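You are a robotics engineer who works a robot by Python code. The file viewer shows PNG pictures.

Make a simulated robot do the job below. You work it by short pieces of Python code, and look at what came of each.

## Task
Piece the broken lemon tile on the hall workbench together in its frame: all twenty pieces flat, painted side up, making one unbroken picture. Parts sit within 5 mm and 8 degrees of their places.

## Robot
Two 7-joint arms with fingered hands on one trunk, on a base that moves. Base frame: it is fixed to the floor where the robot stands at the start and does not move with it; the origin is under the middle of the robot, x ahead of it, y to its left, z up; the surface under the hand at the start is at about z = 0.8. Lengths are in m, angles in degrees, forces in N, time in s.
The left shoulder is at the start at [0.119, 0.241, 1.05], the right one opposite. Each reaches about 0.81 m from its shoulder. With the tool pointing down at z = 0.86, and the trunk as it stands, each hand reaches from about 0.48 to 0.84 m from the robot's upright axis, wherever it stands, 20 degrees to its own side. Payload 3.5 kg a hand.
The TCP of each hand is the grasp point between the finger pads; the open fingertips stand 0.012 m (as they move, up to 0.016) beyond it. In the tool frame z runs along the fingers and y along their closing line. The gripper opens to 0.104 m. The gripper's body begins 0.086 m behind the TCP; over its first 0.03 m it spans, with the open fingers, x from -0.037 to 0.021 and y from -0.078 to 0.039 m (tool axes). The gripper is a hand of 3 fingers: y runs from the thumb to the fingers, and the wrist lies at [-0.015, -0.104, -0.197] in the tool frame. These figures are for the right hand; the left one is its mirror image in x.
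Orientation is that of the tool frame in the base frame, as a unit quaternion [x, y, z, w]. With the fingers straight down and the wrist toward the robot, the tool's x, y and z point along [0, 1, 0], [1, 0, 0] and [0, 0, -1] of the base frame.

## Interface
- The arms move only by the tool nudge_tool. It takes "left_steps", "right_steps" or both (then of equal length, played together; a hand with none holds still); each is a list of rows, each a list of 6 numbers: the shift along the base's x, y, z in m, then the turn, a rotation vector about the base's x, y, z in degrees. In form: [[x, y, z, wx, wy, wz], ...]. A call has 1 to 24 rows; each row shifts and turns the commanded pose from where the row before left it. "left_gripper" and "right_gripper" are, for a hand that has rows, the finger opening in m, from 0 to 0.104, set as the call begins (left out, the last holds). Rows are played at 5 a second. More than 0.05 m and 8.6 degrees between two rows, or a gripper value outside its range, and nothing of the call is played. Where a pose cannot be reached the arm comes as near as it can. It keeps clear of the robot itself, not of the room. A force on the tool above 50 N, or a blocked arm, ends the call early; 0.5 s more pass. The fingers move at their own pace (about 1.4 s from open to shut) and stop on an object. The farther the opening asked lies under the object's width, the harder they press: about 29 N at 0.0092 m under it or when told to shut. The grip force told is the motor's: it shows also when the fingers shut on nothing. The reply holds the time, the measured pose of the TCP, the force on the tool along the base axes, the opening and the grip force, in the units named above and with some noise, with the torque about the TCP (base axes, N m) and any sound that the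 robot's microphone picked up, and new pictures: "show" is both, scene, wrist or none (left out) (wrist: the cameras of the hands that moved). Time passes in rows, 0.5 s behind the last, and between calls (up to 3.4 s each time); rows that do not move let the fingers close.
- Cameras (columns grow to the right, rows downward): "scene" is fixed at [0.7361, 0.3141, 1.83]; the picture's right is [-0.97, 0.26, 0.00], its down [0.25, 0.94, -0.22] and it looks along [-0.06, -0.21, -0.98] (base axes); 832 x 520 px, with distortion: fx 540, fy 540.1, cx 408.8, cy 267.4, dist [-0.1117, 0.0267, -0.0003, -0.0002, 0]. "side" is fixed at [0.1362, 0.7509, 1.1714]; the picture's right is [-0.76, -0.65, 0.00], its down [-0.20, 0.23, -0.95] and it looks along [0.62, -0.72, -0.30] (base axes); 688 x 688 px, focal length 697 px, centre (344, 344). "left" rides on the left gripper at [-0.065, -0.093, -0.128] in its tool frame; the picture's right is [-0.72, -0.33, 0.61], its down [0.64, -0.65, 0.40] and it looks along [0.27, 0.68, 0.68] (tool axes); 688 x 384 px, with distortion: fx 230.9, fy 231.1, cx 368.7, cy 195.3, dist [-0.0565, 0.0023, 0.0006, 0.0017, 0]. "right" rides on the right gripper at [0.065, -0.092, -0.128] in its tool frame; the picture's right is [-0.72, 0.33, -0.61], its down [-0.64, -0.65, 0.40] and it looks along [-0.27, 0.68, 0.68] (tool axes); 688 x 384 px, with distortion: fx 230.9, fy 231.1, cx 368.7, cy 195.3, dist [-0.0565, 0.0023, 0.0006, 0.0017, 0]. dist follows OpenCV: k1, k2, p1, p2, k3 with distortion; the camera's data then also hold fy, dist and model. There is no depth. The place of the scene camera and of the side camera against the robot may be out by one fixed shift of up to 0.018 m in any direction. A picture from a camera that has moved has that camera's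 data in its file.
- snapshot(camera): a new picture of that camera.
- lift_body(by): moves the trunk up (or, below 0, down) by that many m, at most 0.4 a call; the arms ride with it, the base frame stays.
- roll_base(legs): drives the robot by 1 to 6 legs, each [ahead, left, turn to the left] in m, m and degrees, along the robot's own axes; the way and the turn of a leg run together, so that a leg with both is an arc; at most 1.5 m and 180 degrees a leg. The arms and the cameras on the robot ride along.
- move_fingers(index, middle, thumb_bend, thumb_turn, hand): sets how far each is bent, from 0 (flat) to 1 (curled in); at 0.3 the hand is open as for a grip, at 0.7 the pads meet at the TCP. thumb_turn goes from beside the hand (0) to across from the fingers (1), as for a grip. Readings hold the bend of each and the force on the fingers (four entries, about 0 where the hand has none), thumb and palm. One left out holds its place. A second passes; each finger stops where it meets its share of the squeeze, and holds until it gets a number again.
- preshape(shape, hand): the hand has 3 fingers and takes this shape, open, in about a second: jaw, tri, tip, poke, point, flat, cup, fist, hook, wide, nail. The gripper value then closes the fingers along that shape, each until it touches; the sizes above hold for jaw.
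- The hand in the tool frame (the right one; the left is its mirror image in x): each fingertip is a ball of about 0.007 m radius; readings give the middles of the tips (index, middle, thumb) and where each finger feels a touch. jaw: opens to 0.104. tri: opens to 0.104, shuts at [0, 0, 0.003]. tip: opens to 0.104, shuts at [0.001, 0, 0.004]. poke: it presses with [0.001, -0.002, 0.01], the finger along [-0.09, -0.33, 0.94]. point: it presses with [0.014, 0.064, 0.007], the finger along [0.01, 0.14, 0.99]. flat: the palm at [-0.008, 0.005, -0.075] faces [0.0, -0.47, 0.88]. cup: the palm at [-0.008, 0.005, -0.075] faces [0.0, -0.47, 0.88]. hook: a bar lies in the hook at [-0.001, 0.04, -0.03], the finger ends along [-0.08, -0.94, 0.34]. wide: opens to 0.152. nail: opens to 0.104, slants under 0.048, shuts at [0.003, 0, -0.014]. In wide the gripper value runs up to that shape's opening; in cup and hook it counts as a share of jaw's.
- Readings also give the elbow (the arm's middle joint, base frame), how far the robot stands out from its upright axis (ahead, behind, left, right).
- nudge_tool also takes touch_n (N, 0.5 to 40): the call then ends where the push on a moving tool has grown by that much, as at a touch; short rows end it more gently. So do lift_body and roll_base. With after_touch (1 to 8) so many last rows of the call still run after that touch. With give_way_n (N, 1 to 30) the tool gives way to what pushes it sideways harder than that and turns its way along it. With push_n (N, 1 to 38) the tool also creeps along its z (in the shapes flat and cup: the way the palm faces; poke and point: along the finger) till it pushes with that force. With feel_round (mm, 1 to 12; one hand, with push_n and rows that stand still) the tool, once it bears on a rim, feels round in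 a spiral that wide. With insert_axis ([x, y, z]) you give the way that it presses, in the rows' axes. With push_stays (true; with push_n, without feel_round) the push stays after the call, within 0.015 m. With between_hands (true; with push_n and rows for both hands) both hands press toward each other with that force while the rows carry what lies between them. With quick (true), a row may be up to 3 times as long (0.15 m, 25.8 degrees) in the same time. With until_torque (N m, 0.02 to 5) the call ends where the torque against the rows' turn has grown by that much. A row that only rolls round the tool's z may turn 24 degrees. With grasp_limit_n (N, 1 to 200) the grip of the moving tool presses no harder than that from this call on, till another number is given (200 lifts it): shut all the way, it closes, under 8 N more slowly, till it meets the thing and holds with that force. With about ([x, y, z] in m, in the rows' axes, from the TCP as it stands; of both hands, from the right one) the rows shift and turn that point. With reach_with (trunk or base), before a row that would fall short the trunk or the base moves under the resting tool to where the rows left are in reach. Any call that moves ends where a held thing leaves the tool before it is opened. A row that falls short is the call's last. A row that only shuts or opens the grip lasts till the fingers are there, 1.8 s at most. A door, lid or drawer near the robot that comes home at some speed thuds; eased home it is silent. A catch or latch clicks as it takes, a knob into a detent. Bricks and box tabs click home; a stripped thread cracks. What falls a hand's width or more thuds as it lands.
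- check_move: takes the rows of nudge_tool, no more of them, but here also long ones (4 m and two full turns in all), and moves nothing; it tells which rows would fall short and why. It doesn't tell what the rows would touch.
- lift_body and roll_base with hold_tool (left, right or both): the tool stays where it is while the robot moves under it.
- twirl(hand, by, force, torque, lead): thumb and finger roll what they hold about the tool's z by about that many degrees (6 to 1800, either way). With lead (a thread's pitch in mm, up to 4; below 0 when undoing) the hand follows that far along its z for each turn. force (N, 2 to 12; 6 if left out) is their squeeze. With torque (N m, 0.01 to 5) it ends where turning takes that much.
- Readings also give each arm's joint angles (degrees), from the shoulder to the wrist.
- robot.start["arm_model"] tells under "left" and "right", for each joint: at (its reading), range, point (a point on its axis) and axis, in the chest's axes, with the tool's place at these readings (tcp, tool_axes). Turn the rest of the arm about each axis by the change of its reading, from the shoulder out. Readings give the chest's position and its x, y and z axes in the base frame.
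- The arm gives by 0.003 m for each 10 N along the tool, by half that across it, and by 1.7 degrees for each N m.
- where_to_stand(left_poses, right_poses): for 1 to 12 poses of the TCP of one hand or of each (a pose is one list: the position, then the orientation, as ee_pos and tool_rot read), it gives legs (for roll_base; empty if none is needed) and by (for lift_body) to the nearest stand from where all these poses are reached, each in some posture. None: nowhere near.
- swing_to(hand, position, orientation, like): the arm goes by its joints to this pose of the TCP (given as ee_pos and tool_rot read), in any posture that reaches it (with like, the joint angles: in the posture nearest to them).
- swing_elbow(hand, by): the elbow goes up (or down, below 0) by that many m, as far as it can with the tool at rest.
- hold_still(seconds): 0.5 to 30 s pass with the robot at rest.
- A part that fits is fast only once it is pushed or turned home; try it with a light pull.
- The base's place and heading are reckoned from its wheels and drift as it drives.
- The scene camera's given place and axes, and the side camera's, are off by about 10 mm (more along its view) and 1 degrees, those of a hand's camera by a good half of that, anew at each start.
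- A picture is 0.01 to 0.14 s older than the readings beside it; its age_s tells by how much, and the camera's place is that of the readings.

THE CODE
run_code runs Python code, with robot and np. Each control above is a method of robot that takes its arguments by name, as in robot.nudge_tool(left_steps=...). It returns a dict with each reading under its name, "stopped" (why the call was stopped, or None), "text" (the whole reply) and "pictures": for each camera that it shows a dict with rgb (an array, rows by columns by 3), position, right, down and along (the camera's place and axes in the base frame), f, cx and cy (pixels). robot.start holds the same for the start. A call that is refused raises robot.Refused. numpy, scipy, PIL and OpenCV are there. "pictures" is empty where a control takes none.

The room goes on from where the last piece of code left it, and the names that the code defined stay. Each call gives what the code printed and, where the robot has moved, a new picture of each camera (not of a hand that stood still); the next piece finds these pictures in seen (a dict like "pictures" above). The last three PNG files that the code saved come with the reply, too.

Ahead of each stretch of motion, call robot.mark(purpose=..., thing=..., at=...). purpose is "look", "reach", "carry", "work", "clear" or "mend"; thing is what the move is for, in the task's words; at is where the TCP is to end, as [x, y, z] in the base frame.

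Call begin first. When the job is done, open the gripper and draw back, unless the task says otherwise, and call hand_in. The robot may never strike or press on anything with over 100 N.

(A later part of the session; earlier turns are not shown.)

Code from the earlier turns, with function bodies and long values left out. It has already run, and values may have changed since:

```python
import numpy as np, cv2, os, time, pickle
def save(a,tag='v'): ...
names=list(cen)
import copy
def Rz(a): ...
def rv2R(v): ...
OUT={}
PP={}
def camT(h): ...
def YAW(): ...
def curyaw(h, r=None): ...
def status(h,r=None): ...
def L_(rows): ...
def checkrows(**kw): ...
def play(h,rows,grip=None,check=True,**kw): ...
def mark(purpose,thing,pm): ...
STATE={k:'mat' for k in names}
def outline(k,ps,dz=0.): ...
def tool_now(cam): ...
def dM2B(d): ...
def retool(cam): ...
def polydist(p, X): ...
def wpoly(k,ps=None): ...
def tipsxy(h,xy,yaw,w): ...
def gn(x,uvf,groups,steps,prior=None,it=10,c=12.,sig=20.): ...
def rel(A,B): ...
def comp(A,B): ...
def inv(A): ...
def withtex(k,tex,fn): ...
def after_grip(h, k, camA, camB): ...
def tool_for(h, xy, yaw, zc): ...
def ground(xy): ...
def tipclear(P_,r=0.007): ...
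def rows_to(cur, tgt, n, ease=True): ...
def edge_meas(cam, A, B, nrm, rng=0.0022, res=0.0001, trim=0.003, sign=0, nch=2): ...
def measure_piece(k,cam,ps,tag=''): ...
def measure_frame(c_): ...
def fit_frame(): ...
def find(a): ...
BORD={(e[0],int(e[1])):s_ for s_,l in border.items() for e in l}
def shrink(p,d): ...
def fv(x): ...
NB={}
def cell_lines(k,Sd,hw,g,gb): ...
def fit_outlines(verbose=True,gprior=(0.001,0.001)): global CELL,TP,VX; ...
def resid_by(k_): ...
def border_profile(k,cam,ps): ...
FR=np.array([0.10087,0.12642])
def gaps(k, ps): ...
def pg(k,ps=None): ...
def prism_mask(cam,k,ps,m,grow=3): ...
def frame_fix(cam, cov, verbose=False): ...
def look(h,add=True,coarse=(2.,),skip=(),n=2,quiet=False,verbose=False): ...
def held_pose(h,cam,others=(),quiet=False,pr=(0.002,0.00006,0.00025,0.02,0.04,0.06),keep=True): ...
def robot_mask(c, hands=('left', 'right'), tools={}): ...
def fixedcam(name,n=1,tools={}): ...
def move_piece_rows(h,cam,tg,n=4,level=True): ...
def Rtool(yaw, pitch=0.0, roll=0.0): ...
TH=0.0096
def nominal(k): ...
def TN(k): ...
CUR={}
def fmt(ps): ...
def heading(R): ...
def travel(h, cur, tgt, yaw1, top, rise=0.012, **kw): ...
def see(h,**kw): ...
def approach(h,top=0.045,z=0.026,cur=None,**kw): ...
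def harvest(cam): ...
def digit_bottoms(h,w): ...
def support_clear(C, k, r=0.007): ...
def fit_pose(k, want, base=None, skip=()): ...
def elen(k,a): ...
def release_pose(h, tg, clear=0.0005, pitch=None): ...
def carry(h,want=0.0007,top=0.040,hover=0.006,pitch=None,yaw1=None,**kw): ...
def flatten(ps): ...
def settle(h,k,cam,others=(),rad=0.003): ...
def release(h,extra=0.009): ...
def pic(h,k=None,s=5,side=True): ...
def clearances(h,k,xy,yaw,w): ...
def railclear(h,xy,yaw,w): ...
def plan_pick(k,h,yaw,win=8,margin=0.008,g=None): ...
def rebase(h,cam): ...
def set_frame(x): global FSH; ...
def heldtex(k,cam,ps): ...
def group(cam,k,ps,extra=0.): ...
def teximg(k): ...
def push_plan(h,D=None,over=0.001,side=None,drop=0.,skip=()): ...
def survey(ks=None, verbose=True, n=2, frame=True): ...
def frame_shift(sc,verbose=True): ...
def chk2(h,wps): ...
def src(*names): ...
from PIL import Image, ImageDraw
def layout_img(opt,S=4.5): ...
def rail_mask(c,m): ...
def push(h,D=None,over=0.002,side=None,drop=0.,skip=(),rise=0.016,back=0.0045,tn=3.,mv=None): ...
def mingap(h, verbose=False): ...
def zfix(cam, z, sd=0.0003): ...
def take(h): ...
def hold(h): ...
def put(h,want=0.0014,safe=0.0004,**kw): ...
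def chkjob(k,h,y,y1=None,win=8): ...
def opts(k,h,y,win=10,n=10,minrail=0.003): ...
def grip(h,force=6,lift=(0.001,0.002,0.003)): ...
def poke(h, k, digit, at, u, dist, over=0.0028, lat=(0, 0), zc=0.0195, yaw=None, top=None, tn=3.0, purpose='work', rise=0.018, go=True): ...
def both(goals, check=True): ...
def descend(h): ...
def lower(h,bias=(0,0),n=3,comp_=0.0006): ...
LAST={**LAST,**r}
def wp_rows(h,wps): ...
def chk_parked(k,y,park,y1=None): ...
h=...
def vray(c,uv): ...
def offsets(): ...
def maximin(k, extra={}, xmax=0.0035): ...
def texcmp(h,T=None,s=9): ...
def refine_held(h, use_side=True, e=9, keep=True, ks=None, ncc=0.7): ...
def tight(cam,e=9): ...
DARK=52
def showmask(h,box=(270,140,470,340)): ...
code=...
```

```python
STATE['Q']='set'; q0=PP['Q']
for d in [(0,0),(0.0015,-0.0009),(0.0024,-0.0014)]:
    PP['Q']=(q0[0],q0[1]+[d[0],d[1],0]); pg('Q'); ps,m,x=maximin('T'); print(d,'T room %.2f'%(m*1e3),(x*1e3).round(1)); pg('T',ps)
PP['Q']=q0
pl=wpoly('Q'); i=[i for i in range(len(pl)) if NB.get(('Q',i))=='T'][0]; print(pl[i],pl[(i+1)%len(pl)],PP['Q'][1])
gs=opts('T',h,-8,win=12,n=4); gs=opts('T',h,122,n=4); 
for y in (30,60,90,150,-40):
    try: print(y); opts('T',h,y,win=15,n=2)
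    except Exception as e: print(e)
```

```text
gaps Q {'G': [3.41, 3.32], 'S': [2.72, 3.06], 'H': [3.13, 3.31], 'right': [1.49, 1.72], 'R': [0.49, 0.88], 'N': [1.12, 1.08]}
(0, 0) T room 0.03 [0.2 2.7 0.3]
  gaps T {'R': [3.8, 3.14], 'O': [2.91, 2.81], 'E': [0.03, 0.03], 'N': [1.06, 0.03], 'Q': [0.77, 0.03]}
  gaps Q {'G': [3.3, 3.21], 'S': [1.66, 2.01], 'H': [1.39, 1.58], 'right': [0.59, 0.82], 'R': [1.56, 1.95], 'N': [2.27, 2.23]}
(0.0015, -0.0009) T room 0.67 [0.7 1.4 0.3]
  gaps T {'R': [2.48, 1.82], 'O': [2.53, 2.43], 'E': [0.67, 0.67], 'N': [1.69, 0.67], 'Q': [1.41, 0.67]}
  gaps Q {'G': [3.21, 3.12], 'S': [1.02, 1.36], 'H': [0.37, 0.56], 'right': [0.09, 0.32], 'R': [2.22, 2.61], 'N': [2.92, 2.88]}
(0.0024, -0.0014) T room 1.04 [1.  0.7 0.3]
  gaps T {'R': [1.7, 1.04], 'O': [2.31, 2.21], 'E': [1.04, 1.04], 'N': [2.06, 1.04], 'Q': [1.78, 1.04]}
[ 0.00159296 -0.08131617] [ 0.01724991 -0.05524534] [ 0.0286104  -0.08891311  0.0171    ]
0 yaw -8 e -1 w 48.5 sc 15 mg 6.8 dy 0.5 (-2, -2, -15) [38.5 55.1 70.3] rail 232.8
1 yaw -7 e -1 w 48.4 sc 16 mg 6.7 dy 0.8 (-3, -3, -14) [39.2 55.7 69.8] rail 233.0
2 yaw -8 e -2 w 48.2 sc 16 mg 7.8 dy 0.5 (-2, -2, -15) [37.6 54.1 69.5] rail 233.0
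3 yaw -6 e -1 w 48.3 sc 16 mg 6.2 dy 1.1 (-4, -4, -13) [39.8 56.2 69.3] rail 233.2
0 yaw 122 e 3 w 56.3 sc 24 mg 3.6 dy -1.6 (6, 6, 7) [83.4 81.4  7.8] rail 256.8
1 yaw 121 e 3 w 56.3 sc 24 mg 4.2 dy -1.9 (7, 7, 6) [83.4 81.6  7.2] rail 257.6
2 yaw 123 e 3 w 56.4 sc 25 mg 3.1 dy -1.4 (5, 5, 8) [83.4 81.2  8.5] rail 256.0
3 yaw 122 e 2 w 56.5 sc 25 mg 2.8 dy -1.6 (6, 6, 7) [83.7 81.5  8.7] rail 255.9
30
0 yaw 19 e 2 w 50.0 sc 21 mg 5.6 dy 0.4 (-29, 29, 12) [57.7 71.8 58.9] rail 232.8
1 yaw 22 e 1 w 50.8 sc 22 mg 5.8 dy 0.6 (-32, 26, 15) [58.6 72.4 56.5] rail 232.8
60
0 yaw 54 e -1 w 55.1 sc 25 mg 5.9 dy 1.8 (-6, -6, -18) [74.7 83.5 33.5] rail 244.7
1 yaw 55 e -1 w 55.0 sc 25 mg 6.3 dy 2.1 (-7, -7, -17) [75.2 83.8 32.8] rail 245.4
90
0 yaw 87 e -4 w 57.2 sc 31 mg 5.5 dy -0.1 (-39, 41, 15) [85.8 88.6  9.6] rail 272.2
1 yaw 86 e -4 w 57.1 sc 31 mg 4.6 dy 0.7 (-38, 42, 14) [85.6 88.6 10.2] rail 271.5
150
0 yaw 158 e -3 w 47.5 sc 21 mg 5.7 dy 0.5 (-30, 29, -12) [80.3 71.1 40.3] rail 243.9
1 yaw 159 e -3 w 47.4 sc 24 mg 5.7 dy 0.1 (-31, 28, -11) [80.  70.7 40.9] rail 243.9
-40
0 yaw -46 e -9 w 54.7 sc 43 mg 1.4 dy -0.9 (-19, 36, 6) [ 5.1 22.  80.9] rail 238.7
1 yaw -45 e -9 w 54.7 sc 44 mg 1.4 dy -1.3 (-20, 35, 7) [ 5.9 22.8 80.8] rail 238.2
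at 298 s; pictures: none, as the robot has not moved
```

```python
import inspect, os
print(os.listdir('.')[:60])
for n in ['poke','push','push_plan','put','carry','lower','release','take','approach','maximin','fit_pose','pg','Rtool','travel','play','both','see','status']:
    try:
        print('-----',n); src(n)
    except Exception as e:
        print(n,'ERR',e)
```

```text
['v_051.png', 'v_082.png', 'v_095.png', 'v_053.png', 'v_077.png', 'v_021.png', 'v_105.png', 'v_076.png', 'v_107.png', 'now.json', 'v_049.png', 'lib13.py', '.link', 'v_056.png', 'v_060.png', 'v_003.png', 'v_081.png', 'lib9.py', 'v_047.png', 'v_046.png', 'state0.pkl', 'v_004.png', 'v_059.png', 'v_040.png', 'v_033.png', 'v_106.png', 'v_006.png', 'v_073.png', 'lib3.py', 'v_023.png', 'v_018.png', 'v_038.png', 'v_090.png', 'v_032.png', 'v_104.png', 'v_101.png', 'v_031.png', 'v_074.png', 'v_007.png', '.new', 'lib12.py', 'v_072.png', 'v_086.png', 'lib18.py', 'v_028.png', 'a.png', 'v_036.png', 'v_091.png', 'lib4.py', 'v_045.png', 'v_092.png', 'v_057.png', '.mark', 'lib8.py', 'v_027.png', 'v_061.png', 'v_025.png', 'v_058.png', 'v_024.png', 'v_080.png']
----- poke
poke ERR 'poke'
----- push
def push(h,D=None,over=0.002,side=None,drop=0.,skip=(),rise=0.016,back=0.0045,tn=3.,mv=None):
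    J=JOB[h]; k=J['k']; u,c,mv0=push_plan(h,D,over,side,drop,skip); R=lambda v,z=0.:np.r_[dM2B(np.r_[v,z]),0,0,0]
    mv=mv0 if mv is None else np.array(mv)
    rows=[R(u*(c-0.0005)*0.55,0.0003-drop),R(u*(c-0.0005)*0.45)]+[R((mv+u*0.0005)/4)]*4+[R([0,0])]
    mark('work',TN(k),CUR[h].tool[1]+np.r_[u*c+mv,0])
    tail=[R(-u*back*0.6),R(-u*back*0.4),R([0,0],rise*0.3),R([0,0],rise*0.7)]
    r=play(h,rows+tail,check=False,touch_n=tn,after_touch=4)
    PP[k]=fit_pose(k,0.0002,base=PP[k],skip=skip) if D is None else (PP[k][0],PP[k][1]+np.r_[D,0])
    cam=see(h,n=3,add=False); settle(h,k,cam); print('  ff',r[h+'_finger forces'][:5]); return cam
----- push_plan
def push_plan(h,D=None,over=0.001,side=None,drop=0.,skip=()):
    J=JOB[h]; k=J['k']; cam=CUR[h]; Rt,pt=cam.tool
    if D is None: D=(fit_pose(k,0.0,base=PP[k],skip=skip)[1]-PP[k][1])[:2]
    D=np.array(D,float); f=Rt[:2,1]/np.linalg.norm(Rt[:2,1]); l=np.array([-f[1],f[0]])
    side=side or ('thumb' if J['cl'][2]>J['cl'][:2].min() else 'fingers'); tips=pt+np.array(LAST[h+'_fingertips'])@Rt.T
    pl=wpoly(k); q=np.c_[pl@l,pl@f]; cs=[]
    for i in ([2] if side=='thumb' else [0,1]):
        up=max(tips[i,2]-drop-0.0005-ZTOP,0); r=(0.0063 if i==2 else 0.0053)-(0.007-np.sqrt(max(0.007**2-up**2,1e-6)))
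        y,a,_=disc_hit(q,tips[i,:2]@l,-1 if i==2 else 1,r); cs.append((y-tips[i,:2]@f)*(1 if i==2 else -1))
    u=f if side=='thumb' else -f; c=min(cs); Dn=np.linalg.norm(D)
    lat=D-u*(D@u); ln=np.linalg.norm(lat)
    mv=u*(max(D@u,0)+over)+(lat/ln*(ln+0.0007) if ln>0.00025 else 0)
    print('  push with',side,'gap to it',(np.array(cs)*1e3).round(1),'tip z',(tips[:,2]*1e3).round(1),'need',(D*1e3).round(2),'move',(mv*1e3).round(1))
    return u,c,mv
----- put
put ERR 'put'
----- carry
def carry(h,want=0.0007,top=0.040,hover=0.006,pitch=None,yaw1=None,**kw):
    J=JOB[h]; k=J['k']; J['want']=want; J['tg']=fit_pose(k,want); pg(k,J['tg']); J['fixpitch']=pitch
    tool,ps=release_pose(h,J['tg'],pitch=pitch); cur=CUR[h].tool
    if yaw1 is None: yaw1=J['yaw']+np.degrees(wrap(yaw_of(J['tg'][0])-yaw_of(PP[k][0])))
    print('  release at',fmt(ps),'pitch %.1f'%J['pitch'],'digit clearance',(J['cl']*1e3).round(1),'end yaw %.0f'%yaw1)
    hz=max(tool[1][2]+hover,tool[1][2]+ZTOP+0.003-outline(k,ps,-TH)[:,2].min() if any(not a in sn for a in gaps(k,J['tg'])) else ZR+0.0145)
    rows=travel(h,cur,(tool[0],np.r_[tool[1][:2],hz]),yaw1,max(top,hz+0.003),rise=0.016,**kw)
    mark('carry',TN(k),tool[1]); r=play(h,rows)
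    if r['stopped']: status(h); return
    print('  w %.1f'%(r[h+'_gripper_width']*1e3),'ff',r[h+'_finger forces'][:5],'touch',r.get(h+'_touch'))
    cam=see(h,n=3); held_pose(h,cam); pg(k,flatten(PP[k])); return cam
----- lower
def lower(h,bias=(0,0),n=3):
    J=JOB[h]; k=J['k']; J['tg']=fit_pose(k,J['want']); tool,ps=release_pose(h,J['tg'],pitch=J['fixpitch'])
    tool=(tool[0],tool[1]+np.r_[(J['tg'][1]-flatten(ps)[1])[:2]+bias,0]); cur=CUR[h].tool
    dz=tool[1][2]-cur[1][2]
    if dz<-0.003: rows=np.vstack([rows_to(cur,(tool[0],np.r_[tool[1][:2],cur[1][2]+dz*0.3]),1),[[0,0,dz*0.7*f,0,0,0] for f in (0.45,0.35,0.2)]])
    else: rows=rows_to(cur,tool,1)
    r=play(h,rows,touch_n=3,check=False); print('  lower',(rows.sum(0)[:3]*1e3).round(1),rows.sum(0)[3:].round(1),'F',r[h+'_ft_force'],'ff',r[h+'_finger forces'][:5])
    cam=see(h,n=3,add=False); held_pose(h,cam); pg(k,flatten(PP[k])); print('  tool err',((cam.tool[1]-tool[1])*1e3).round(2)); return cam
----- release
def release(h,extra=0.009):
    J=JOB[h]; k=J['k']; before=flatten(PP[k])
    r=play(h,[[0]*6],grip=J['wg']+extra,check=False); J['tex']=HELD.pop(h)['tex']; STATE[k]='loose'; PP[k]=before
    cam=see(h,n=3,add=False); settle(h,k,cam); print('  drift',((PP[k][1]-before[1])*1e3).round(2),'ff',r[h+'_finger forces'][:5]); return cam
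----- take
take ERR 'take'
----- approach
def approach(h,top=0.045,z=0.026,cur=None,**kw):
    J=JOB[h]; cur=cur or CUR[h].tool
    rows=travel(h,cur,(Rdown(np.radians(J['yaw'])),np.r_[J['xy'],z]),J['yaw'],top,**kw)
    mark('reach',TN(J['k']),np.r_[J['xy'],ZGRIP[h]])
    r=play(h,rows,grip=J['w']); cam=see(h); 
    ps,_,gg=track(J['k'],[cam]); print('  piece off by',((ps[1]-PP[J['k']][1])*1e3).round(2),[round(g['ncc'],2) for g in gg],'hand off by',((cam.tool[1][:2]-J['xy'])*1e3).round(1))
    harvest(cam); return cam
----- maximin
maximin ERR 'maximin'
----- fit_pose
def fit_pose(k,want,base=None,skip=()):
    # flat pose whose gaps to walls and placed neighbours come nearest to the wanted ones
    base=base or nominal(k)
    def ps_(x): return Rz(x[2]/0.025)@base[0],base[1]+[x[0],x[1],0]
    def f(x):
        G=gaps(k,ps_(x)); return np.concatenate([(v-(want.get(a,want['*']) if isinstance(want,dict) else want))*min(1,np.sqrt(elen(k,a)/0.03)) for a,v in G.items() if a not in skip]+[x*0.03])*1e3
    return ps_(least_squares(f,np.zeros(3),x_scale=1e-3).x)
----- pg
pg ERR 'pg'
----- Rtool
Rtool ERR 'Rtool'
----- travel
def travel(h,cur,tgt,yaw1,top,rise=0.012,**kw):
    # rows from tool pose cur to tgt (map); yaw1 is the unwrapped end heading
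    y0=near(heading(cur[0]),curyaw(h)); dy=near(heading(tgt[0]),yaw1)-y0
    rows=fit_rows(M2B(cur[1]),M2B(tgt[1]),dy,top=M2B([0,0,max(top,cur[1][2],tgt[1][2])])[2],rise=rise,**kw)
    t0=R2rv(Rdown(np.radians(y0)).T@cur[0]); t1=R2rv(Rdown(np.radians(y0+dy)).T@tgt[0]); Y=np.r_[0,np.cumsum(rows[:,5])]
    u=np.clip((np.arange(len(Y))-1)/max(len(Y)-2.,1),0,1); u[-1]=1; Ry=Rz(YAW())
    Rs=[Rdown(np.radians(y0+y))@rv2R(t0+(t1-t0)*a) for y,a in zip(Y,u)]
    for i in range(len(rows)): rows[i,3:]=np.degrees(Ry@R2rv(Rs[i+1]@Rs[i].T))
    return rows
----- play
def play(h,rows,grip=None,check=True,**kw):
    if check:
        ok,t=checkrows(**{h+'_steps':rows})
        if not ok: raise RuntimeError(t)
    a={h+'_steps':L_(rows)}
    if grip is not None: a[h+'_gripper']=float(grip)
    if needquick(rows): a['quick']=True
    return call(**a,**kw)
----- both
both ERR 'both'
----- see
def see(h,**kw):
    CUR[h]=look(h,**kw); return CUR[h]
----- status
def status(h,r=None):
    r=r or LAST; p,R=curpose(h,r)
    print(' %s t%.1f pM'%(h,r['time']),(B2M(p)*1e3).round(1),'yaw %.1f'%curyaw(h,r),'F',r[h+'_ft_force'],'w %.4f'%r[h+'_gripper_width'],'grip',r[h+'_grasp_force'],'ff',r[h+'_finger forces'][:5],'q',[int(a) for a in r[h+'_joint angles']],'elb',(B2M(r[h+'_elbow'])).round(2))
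at 298 s; pictures: none, as the robot has not moved
```

```python
import re
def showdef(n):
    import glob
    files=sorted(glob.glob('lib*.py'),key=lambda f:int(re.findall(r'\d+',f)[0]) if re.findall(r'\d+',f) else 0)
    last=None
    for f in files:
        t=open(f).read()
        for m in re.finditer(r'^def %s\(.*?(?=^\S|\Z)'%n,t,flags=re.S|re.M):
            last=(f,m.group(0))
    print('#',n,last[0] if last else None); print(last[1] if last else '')
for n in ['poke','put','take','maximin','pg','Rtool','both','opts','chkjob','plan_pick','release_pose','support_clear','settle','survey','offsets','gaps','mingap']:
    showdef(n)
```

```text
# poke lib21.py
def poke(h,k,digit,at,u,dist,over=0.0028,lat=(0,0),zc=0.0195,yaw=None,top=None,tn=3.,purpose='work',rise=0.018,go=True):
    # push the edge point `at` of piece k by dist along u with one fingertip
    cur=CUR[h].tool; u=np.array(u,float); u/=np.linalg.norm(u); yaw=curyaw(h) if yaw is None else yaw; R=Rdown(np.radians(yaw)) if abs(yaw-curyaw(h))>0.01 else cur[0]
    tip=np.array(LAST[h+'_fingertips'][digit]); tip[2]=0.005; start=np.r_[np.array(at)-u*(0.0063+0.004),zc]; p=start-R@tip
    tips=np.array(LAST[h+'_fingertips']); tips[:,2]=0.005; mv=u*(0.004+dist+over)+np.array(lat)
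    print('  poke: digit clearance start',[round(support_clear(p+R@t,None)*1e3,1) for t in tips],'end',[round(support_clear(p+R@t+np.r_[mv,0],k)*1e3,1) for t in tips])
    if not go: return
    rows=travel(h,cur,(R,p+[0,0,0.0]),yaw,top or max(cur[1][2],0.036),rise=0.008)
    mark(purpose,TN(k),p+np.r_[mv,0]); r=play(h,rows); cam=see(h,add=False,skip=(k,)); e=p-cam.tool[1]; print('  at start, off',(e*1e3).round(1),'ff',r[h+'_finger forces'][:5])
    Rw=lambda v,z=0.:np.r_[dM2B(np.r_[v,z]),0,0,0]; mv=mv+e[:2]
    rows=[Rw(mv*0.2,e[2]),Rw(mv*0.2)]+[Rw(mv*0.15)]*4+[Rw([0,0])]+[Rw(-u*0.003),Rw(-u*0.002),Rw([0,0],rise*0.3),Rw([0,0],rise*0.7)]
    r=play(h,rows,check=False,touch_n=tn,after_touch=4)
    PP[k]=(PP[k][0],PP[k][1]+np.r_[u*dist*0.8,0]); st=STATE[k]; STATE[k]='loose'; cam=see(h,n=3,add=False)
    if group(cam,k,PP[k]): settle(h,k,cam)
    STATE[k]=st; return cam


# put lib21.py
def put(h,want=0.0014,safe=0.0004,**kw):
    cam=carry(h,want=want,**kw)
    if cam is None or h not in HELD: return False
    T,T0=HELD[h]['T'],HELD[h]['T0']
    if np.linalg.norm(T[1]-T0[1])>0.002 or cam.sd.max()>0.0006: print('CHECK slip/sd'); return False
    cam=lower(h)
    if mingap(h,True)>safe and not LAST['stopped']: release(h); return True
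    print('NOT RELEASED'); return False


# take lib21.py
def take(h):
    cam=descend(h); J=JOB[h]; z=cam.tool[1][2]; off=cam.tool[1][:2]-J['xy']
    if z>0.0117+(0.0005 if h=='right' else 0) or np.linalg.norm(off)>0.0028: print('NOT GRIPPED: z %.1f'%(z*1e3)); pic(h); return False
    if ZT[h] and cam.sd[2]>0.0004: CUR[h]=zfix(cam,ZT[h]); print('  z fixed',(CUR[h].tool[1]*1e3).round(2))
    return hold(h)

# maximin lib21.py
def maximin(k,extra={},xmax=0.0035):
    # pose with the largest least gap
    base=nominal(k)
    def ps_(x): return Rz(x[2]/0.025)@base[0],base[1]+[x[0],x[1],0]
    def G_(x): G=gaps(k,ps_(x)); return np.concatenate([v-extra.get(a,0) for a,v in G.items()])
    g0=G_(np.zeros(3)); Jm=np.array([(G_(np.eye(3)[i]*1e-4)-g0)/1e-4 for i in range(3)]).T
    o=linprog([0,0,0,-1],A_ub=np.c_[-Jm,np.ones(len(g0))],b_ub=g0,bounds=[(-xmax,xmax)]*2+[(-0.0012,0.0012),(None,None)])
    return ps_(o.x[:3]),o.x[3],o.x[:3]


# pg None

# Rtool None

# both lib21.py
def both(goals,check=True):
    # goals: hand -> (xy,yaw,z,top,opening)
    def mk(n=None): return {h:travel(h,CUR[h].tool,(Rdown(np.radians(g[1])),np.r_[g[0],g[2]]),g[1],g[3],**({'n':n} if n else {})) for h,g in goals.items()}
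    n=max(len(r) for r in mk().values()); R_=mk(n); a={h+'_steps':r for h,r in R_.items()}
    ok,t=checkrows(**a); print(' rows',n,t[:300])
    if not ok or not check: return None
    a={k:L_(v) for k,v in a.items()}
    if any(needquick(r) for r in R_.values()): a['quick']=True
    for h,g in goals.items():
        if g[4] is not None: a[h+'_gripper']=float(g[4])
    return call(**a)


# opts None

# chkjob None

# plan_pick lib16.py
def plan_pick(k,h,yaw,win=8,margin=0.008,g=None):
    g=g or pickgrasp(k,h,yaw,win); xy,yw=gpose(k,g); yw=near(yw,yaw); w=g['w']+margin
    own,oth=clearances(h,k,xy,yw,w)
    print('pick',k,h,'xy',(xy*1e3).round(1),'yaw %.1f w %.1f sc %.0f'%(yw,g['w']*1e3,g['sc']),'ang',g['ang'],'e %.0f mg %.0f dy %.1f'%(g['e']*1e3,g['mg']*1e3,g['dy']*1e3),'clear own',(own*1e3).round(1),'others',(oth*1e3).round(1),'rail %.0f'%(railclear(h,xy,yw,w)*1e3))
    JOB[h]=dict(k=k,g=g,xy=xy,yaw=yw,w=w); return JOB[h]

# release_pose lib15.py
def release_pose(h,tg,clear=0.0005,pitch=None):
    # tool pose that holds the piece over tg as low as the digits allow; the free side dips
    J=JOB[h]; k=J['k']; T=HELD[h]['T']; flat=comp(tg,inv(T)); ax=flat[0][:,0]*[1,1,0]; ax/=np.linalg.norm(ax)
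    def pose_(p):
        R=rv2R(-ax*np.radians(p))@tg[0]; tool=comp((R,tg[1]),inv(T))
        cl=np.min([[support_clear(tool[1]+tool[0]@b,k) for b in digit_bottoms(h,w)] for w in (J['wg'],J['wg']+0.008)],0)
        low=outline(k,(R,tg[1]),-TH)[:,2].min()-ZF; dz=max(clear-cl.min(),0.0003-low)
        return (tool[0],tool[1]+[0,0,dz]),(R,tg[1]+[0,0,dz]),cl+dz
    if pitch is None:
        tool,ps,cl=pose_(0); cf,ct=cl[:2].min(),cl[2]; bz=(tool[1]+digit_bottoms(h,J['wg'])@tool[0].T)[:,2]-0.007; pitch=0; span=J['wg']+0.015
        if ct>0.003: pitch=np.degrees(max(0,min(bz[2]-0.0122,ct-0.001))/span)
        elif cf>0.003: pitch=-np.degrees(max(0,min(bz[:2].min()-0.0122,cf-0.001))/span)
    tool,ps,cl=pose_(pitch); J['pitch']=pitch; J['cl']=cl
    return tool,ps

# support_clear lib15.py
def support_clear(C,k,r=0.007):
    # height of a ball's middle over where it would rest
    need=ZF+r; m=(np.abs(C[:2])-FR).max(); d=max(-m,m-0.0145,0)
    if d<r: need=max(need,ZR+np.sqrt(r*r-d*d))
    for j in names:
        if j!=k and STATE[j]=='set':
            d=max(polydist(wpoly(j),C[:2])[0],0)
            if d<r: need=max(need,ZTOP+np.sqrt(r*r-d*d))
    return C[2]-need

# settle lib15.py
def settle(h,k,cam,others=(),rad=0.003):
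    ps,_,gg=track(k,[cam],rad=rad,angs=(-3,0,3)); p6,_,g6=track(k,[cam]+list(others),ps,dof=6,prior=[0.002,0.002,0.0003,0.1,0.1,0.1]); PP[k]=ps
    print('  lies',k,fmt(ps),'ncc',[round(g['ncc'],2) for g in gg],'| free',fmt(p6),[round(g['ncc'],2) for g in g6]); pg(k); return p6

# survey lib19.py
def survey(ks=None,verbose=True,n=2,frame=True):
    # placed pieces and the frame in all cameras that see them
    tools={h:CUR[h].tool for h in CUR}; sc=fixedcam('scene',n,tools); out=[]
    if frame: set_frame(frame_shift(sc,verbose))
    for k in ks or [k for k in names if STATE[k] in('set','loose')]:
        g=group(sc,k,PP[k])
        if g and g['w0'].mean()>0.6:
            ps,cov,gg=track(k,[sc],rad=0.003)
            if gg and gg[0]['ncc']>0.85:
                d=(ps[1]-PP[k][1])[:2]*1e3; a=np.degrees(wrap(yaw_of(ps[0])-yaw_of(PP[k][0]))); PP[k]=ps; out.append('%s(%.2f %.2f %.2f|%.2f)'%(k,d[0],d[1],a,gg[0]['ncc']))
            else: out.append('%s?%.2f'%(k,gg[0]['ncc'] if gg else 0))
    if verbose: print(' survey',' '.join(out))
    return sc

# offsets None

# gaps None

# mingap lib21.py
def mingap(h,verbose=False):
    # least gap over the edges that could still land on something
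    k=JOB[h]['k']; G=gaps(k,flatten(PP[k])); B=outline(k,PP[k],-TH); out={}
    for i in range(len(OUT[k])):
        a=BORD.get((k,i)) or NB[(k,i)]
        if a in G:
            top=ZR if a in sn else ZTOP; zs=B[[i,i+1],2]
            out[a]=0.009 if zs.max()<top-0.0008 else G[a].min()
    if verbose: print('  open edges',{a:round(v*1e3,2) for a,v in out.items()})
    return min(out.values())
at 298 s; pictures: none, as the robot has not moved
```

```python
status('left'); status('right')
offsets()
pg('Q')
print(maximin('T')[1:],maximin('P')[1:],maximin('L')[1:],maximin('B')[1:])
pic('left')
```

```text
 left t298.1 pM [ 29.6 -85.2  30.3] yaw 20.6 F [0.1, 0.0, 1.0] w 0.0488 grip 0.1 ff [0.0, 0.0, 0.0, 0.1, 0.0] q [110, 20, -99, 104, 57, -90, 107] elb [-0.13  0.17  0.27]
 right t298.1 pM [ -49.4 -362.4   46. ] yaw -20.6 F [-0.1, 0.6, 0.3] w 0.0634 grip 0.1 ff [0.0, 0.1, 0.0, 0.0, 0.0] q [108, 51, -95, 134, 53, -95, 102] elb [-0.22 -0.61  0.26]
A(1.0,0.8,-1.6°) C(1.4,1.1,0.1°) D(-0.1,-1.5,1.1°) E(-0.2,-0.8,0.8°) F(1.4,0.2,-0.9°) G(0.6,2.6,-1.1°) H(0.7,-0.8,-0.4°) I(0.8,2.0,-0.9°) J(1.9,0.6,-1.3°) K(0.9,1.1,-0.4°) M(1.0,0.7,-0.2°) N(1.0,1.9,-0.8°) O(-0.8,-0.6,0.1°) Q(-1.6,0.7,-0.6°) R(-1.5,-0.5,-0.2°) S(0.6,1.9,-0.0°) 
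  gaps Q {'G': [3.41, 3.32], 'S': [2.72, 3.06], 'H': [3.13, 3.31], 'right': [1.49, 1.72], 'R': [0.49, 0.88], 'N': [1.12, 1.08]}
(np.float64(3.234357754410778e-05), array([0.00016907, 0.00274983, 0.00033153])) (np.float64(0.0016182028172501985), array([1.48896642e-03, 7.57598959e-05, 6.40877289e-05])) (np.float64(0.0010729865372566), array([ 0.0005264 , -0.00014485, -0.00070708])) (np.float64(0.00034295724363552567), array([0.00065462, 0.0008006 , 0.00049894]))
at 298 s; pictures: v_109.png
```

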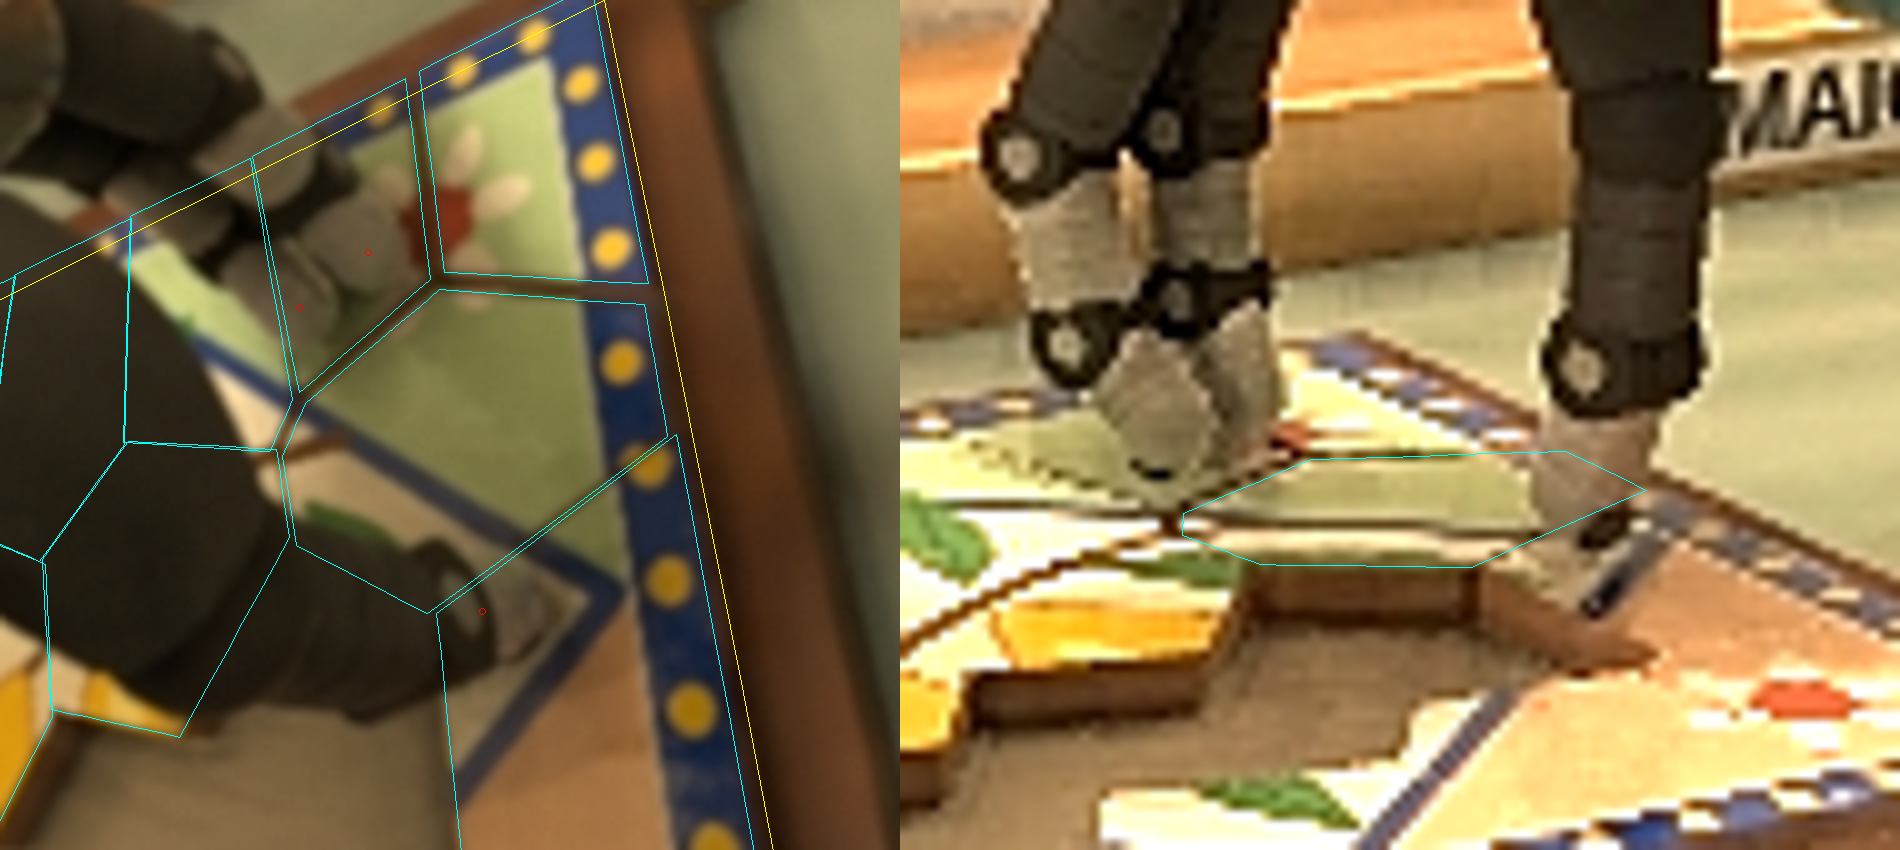

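```python
from PIL import Image, ImageDraw
def drawmap(extra=None,tips=None,s=5000):
    W=int(0.27*s); H=int(0.2*s); im=Image.new('RGB',(W,H),(250,250,250)); d=ImageDraw.Draw(im)
    P=lambda p:(W/2-p[1]*s,H/2-p[0]*s)
    d.polygon([P((FR[0],FR[1])),P((FR[0],-FR[1])),P((-FR[0],-FR[1])),P((-FR[0],FR[1]))],outline=(120,60,0))
    for k in names:
        if STATE[k] in('set','loose'): ps=PP[k]; col=(200,220,255)
        else: ps=(extra or {}).get(k,nominal(k)); col=None
        o=outline(k,ps)[:,:2]; d.polygon([P(p) for p in o],fill=col,outline=(0,0,0) if col else (255,0,0)); d.text(P(o[:-1].mean(0)),k,fill=(0,0,0))
    for t in (tips if tips is not None else []):
        c=P(t); r=0.007*s; d.ellipse([c[0]-r,c[1]-r,c[0]+r,c[1]+r],outline=(0,150,0))
    return np.array(im)
Rt,pt=CUR['left'].tool
tips=pt+np.array(LAST['left_fingertips'])@Rt.T; print(tips*1e3, FR)
save(drawmap({k:maximin(k)[0] for k in 'TPLB'},tips))
print((outline('Q',PP['Q'])[:,:2]*1e3).round(1)); print([(i,BORD.get(('Q',i)) or NB[('Q',i)]) for i in range(len(OUT['Q']))])
for k in 'TPLB':
    print(k,(outline(k,nominal(k))[:,:2]*1e3).round(1).tolist(),[(i,BORD.get((k,i)) or NB[(k,i)]) for i in range(len(OUT[k]))]); pg(k,maximin(k)[0])
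for k in 'ERNDCA': pg(k)
```

```text
[[ 60.56851335 -80.42544924  26.00126219]
 [ 55.58659766 -64.35516656  25.54680567]
 [ -1.97913888 -97.3230062   27.09842625]] [0.10087 0.12642]
[[  33.6  -52.3]
 [  42.   -57.9]
 [  54.   -88.6]
 [  38.5 -124.8]
 [  18.  -124.6]
 [   1.6  -81.3]
 [  17.2  -55.2]
 [  33.6  -52.3]]
[(0, 'G'), (1, 'S'), (2, 'H'), (3, 'right'), (4, 'R'), (5, 'T'), (6, 'N')]
T [[2.4, -82.2], [-39.2, -83.7], [-44.9, -76.2], [-41.3, -41.6], [-11.3, -31.2], [17.7, -56.0], [2.4, -82.2]] [(0, 'R'), (1, 'O'), (2, 'E'), (3, 'B'), (4, 'N'), (5, 'Q')]
  gaps T {'R': [3.8, 3.14], 'O': [2.91, 2.81], 'E': [0.03, 0.03], 'N': [1.06, 0.03], 'Q': [0.77, 0.03]}
P [[-100.2, 25.4], [-100.2, 82.6], [-58.1, 71.8], [-68.8, 27.7], [-100.2, 25.4]] [(0, 'bottom'), (1, 'C'), (2, 'L'), (3, 'D')]
  gaps P {'bottom': [1.76, 1.62], 'C': [1.62, 1.62], 'D': [1.62, 2.17]}
L [[-18.3, 61.8], [-25.1, 21.1], [-50.3, 15.5], [-68.4, 27.6], [-57.7, 71.8], [-47.8, 76.2], [-18.3, 61.8]] [(0, 'A'), (1, 'B'), (2, 'D'), (3, 'P'), (4, 'C'), (5, 'J')]
  gaps L {'A': [1.08, 1.08], 'D': [1.09, 2.14], 'C': [1.09, 1.42], 'J': [1.85, 2.02]}
B [[-50.1, 15.1], [-25.0, 20.7], [-3.4, 4.4], [-11.4, -30.8], [-41.5, -41.2], [-59.4, -26.3], [-50.1, 15.1]] [(0, 'L'), (1, 'A'), (2, 'N'), (3, 'T'), (4, 'E'), (5, 'D')]
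  gaps B {'A': [1.66, 0.35], 'N': [1.56, 0.35], 'E': [1.91, 1.76], 'D': [0.35, 0.35]}
  gaps E {'D': [-0.47, -0.2], 'O': [0.44, -0.15], 'bottom': [0.79, 0.14]}
  gaps R {'right': [0.34, 0.5], 'O': [-0.4, -0.18], 'Q': [0.87, 0.48]}
  gaps N {'G': [-0.2, -0.47], 'Q': [1.08, 1.12], 'A': [-0.4, -0.84], 'I': [0.41, 0.36]}
  gaps D {'E': [-0.19, -0.46], 'bottom': [1.1, -0.0]}
  gaps C {'bottom': [2.08, 1.97], 'left': [-0.09, -0.24], 'J': [1.67, 0.4]}
  gaps A {'I': [-0.43, -0.08], 'N': [-0.82, -0.38], 'J': [-0.14, -0.05], 'F': [-0.23, 0.14], 'K': [0.13, 0.68]}
at 298 s; pictures: v_110.png
```

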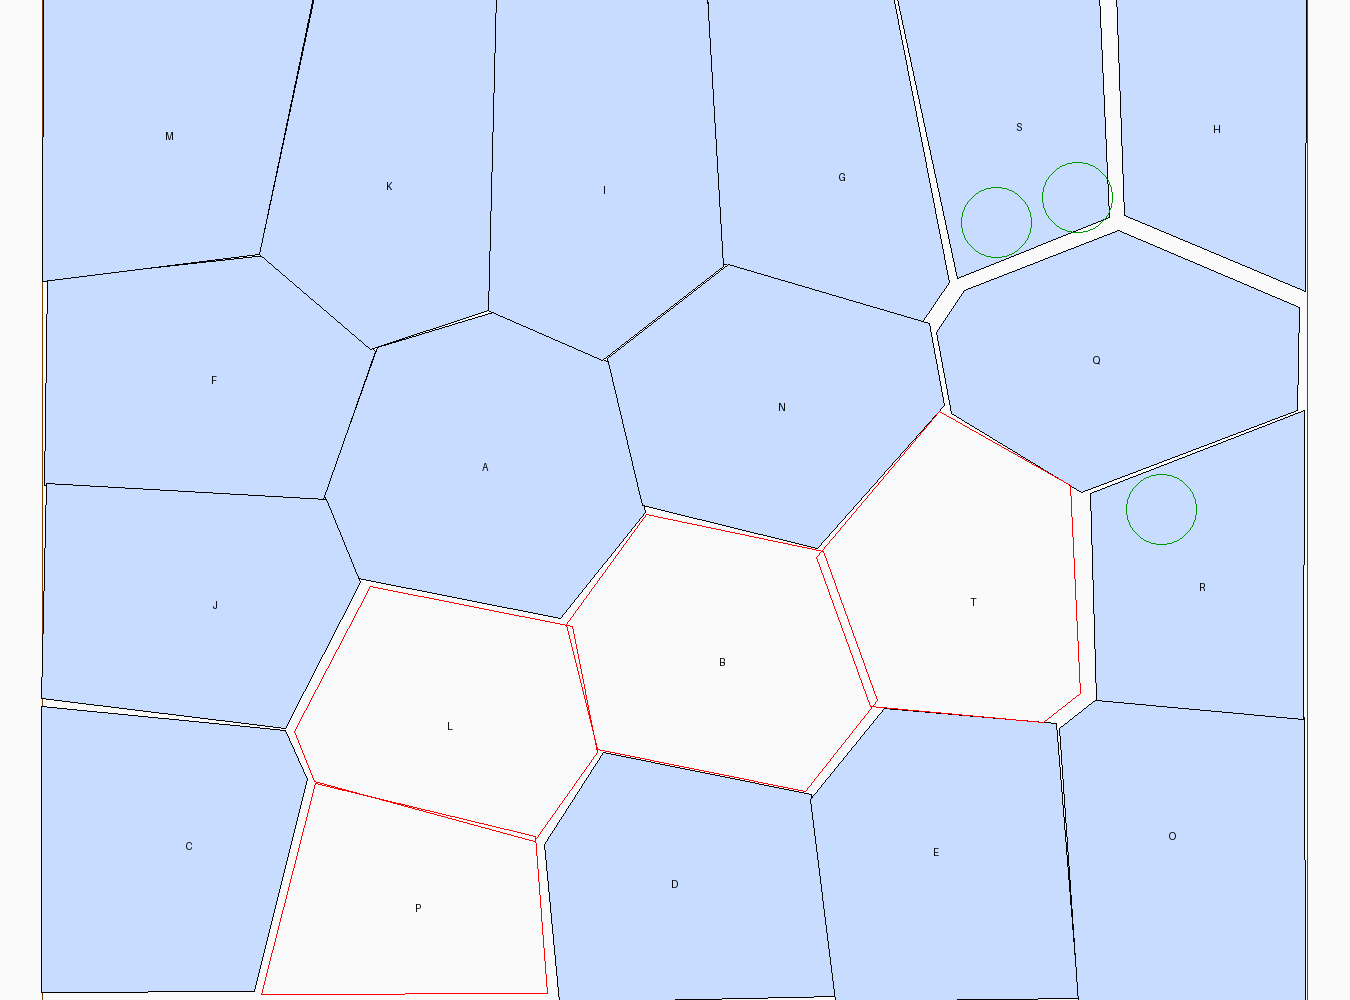

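```python
open('lib22.py','w').write('''
def poke(h,k,digit,at,u,dist,over=0.0028,lat=(0,0),zc=0.0190,yaw=None,pitch=0.,top=None,tn=3.,purpose='work',rise=0.018,go=True,lift0=0.006,tail=True):
    # push the edge point `at` of piece k by dist along u with one fingertip
    cur=CUR[h].tool; u=np.array(u,float); u/=np.linalg.norm(u); yaw=curyaw(h) if yaw is None else yaw; R=Rtool(yaw,pitch)
    tips=np.array(LAST[h+'_fingertips']); tips[:,2]=np.minimum(tips[:,2],0.0055)
    tip=tips[digit]; start=np.r_[np.array(at)-u*(0.0063+0.004),zc]; p=start-R@tip
    mv=u*(0.004+dist+over)+np.array(lat)
    print('  poke: tcp',(p*1e3).round(1),'tips z',((p+tips@R.T)[:,2]*1e3).round(1),'digit clearance start',[round(support_clear(p+R@t,None)*1e3,1) for t in tips],'end',[round(support_clear(p+R@t+np.r_[mv,0],k)*1e3,1) for t in tips])
    rows=travel(h,cur,(R,p+[0,0,0.0]),yaw,top or max(cur[1][2],0.036),rise=lift0)
    # clearance on the way
    Rr,pp=cur[0].copy(),cur[1].copy(); cl=[]
    for r_ in rows:
        for f in (0.5,0.5):
            pp=pp+Rz(-YAW())@r_[:3]*f; Rr=rv2R(Rz(-YAW())@np.radians(r_[3:])*f)@Rr
            cl.append(min(support_clear(pp+Rr@t,None) for t in tips))
    print('  way',len(rows),(np.array(cl)*1e3).round(1))
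    if not go: return p,R,rows
    mark(purpose,TN(k),p+np.r_[mv,0]); r=play(h,rows); cam=see(h,add=False,skip=(k,)); e=(p+R@tip)-(cam.tool[1]+cam.tool[0]@tip); print('  at start, off',(e*1e3).round(1),'ff',r[h+'_finger forces'][:5])
    Rw=lambda v,z=0.:np.r_[dM2B(np.r_[v,z]),0,0,0]; mv=mv+e[:2]
    rows=[Rw(mv*0.2,e[2]),Rw(mv*0.2)]+[Rw(mv*0.15)]*4+[Rw([0,0])]+[Rw(-u*0.003),Rw(-u*0.002),Rw([0,0],rise*0.3),Rw([0,0],rise*0.7)]
    r=play(h,rows,check=False,touch_n=tn,after_touch=4); print('  stopped',r['stopped'])
    PP[k]=(PP[k][0],PP[k][1]+np.r_[u*dist*0.8,0]); st=STATE[k]; STATE[k]='loose'; cam=see(h,n=3,add=False)
    if group(cam,k,PP[k]): settle(h,k,cam)
    STATE[k]=st; return cam
''')
exec(open('lib22.py').read())
print(np.array(LAST['left_fingertips']))
p,R,rows=poke('left','Q',2,(0.0065,-0.0731),(0.9,-0.43),0.003,pitch=8,go=False,top=0.038)
print((rows*[1e3,1e3,1e3,1,1,1]).round(1)); print(checkrows(left_steps=rows))
```

```text
[[-0.0058  0.0308  0.0036]
 [ 0.011   0.0318  0.0038]
 [ 0.0004 -0.0337  0.0031]]
  poke: tcp [ 28.2 -57.4  26.8] tips z [27.5 27.4 19. ] digit clearance start [np.float64(3.4), np.float64(3.3), np.float64(4.5)] end [np.float64(3.4), np.float64(3.3), np.float64(4.5)]
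  way 4 [5.  8.5 9.8 9.4 9.3 8.4 5.9 3.3]
[[ 0.1  0.3  7.1 -0.   0.  -0. ]
 [ 4.2 12.7  1.   0.2 -2.9  0. ]
 [ 3.8 11.7 -4.5  0.2 -2.9  0. ]
 [ 0.7  2.1 -6.7  0.2 -2.9  0. ]]
(True, 'every row is in reach')
at 298 s; pictures: scene, side
```

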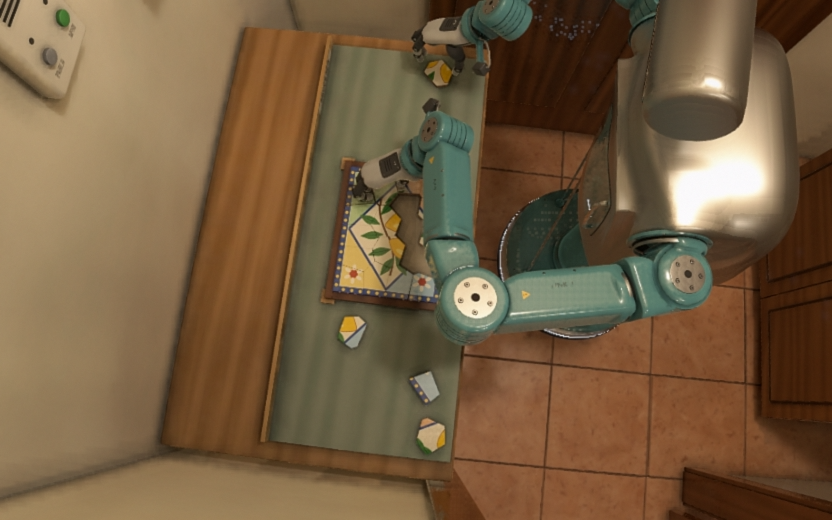

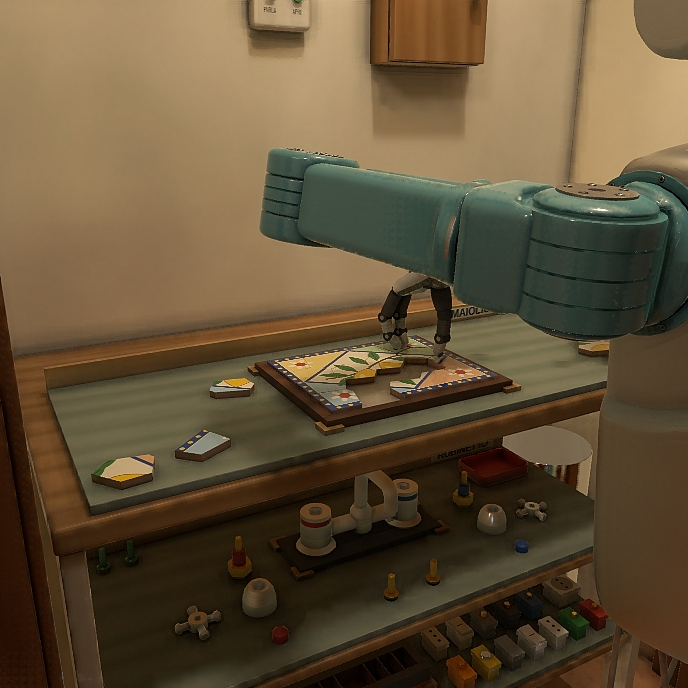

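```python
p,R,rows=poke('left','Q',2,(0.0065,-0.0731),(0.92,-0.39),0.003,pitch=8,yaw=-8,go=False,top=0.038)
print(checkrows(left_steps=rows))
cam=poke('left','Q',2,(0.0065,-0.0731),(0.92,-0.39),0.003,pitch=8,yaw=-8,top=0.038,over=0.0028,tn=3.)
status('left'); print(maximin('T')[1:]); pic('left')
```

```text
poke: tcp [ 29.6 -74.1  26.8] tips z [27.5 27.4 19. ] digit clearance start [np.float64(3.4), np.float64(3.3), np.float64(4.5)] end [np.float64(3.6), np.float64(3.3), np.float64(4.5)]
  way 6 [ 5.4  9.5 10.  10.1  9.6  9.1  9.5 12.5 11.4 10.4  6.8  3.3]
(True, 'every row is in reach')
  poke: tcp [ 29.6 -74.1  26.8] tips z [27.5 27.4 19. ] digit clearance start [np.float64(3.4), np.float64(3.3), np.float64(4.5)] end [np.float64(3.6), np.float64(3.3), np.float64(4.5)]
  way 6 [ 5.4  9.5 10.  10.1  9.6  9.1  9.5 12.5 11.4 10.4  6.8  3.3]
  >> left joints allow a turn about the tool's z of: [50.0, -110.0]
 look left tcp [ 29.72 -73.95  26.01] sd [0.12 0.07 0.14] yaw -7.81 tilt [ 7.8 -0.8] vs pred [-1.3  0.7  0.4] ORHAKFM fr 0
  at start, off [-0.1 -0.   0.7] ff [0.1, 0.1, 0.1, 0.0, 0.1]
  >> left joints allow a turn about the tool's z of: [50.0, -110.0]
  stopped None
 look left tcp [ 33.54 -75.84  44.36] sd [0.12 0.07 0.15] yaw -7.71 tilt [ 7.8 -0.8] vs pred [0.4 0.5 0.6] ORHSAKFM fr 0
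  lies Q xyz [ 31.76 -90.4   17.1 ] yaw 0.70 tilt [0. 0.] ncc [0.88] | free xyz [ 31.86 -90.36  17.02] yaw 0.90 tilt [-0.8 -0.3] [0.88]
  gaps Q {'G': [2.85, 2.76], 'S': [0.35, 0.7], 'H': [-0.35, -0.15], 'right': [0.0, 0.24], 'R': [2.87, 3.28], 'N': [3.13, 3.1]}
 left t302.6 pM [ 31.4 -77.   44.7] yaw -7.7 F [0.2, 0.1, -0.2] w 0.0482 grip 0.1 ff [0.0, 0.1, 0.1, 0.1, 0.0] q [112, 32, -102, 116, 45, -73, 87] elb [-0.15  0.23  0.28]
(np.float64(0.0012247788970155304), array([ 1.46545760e-03,  5.17061856e-04, -6.67079536e-05]))
at 303 s; pictures: scene, left, side, v_111.png
```

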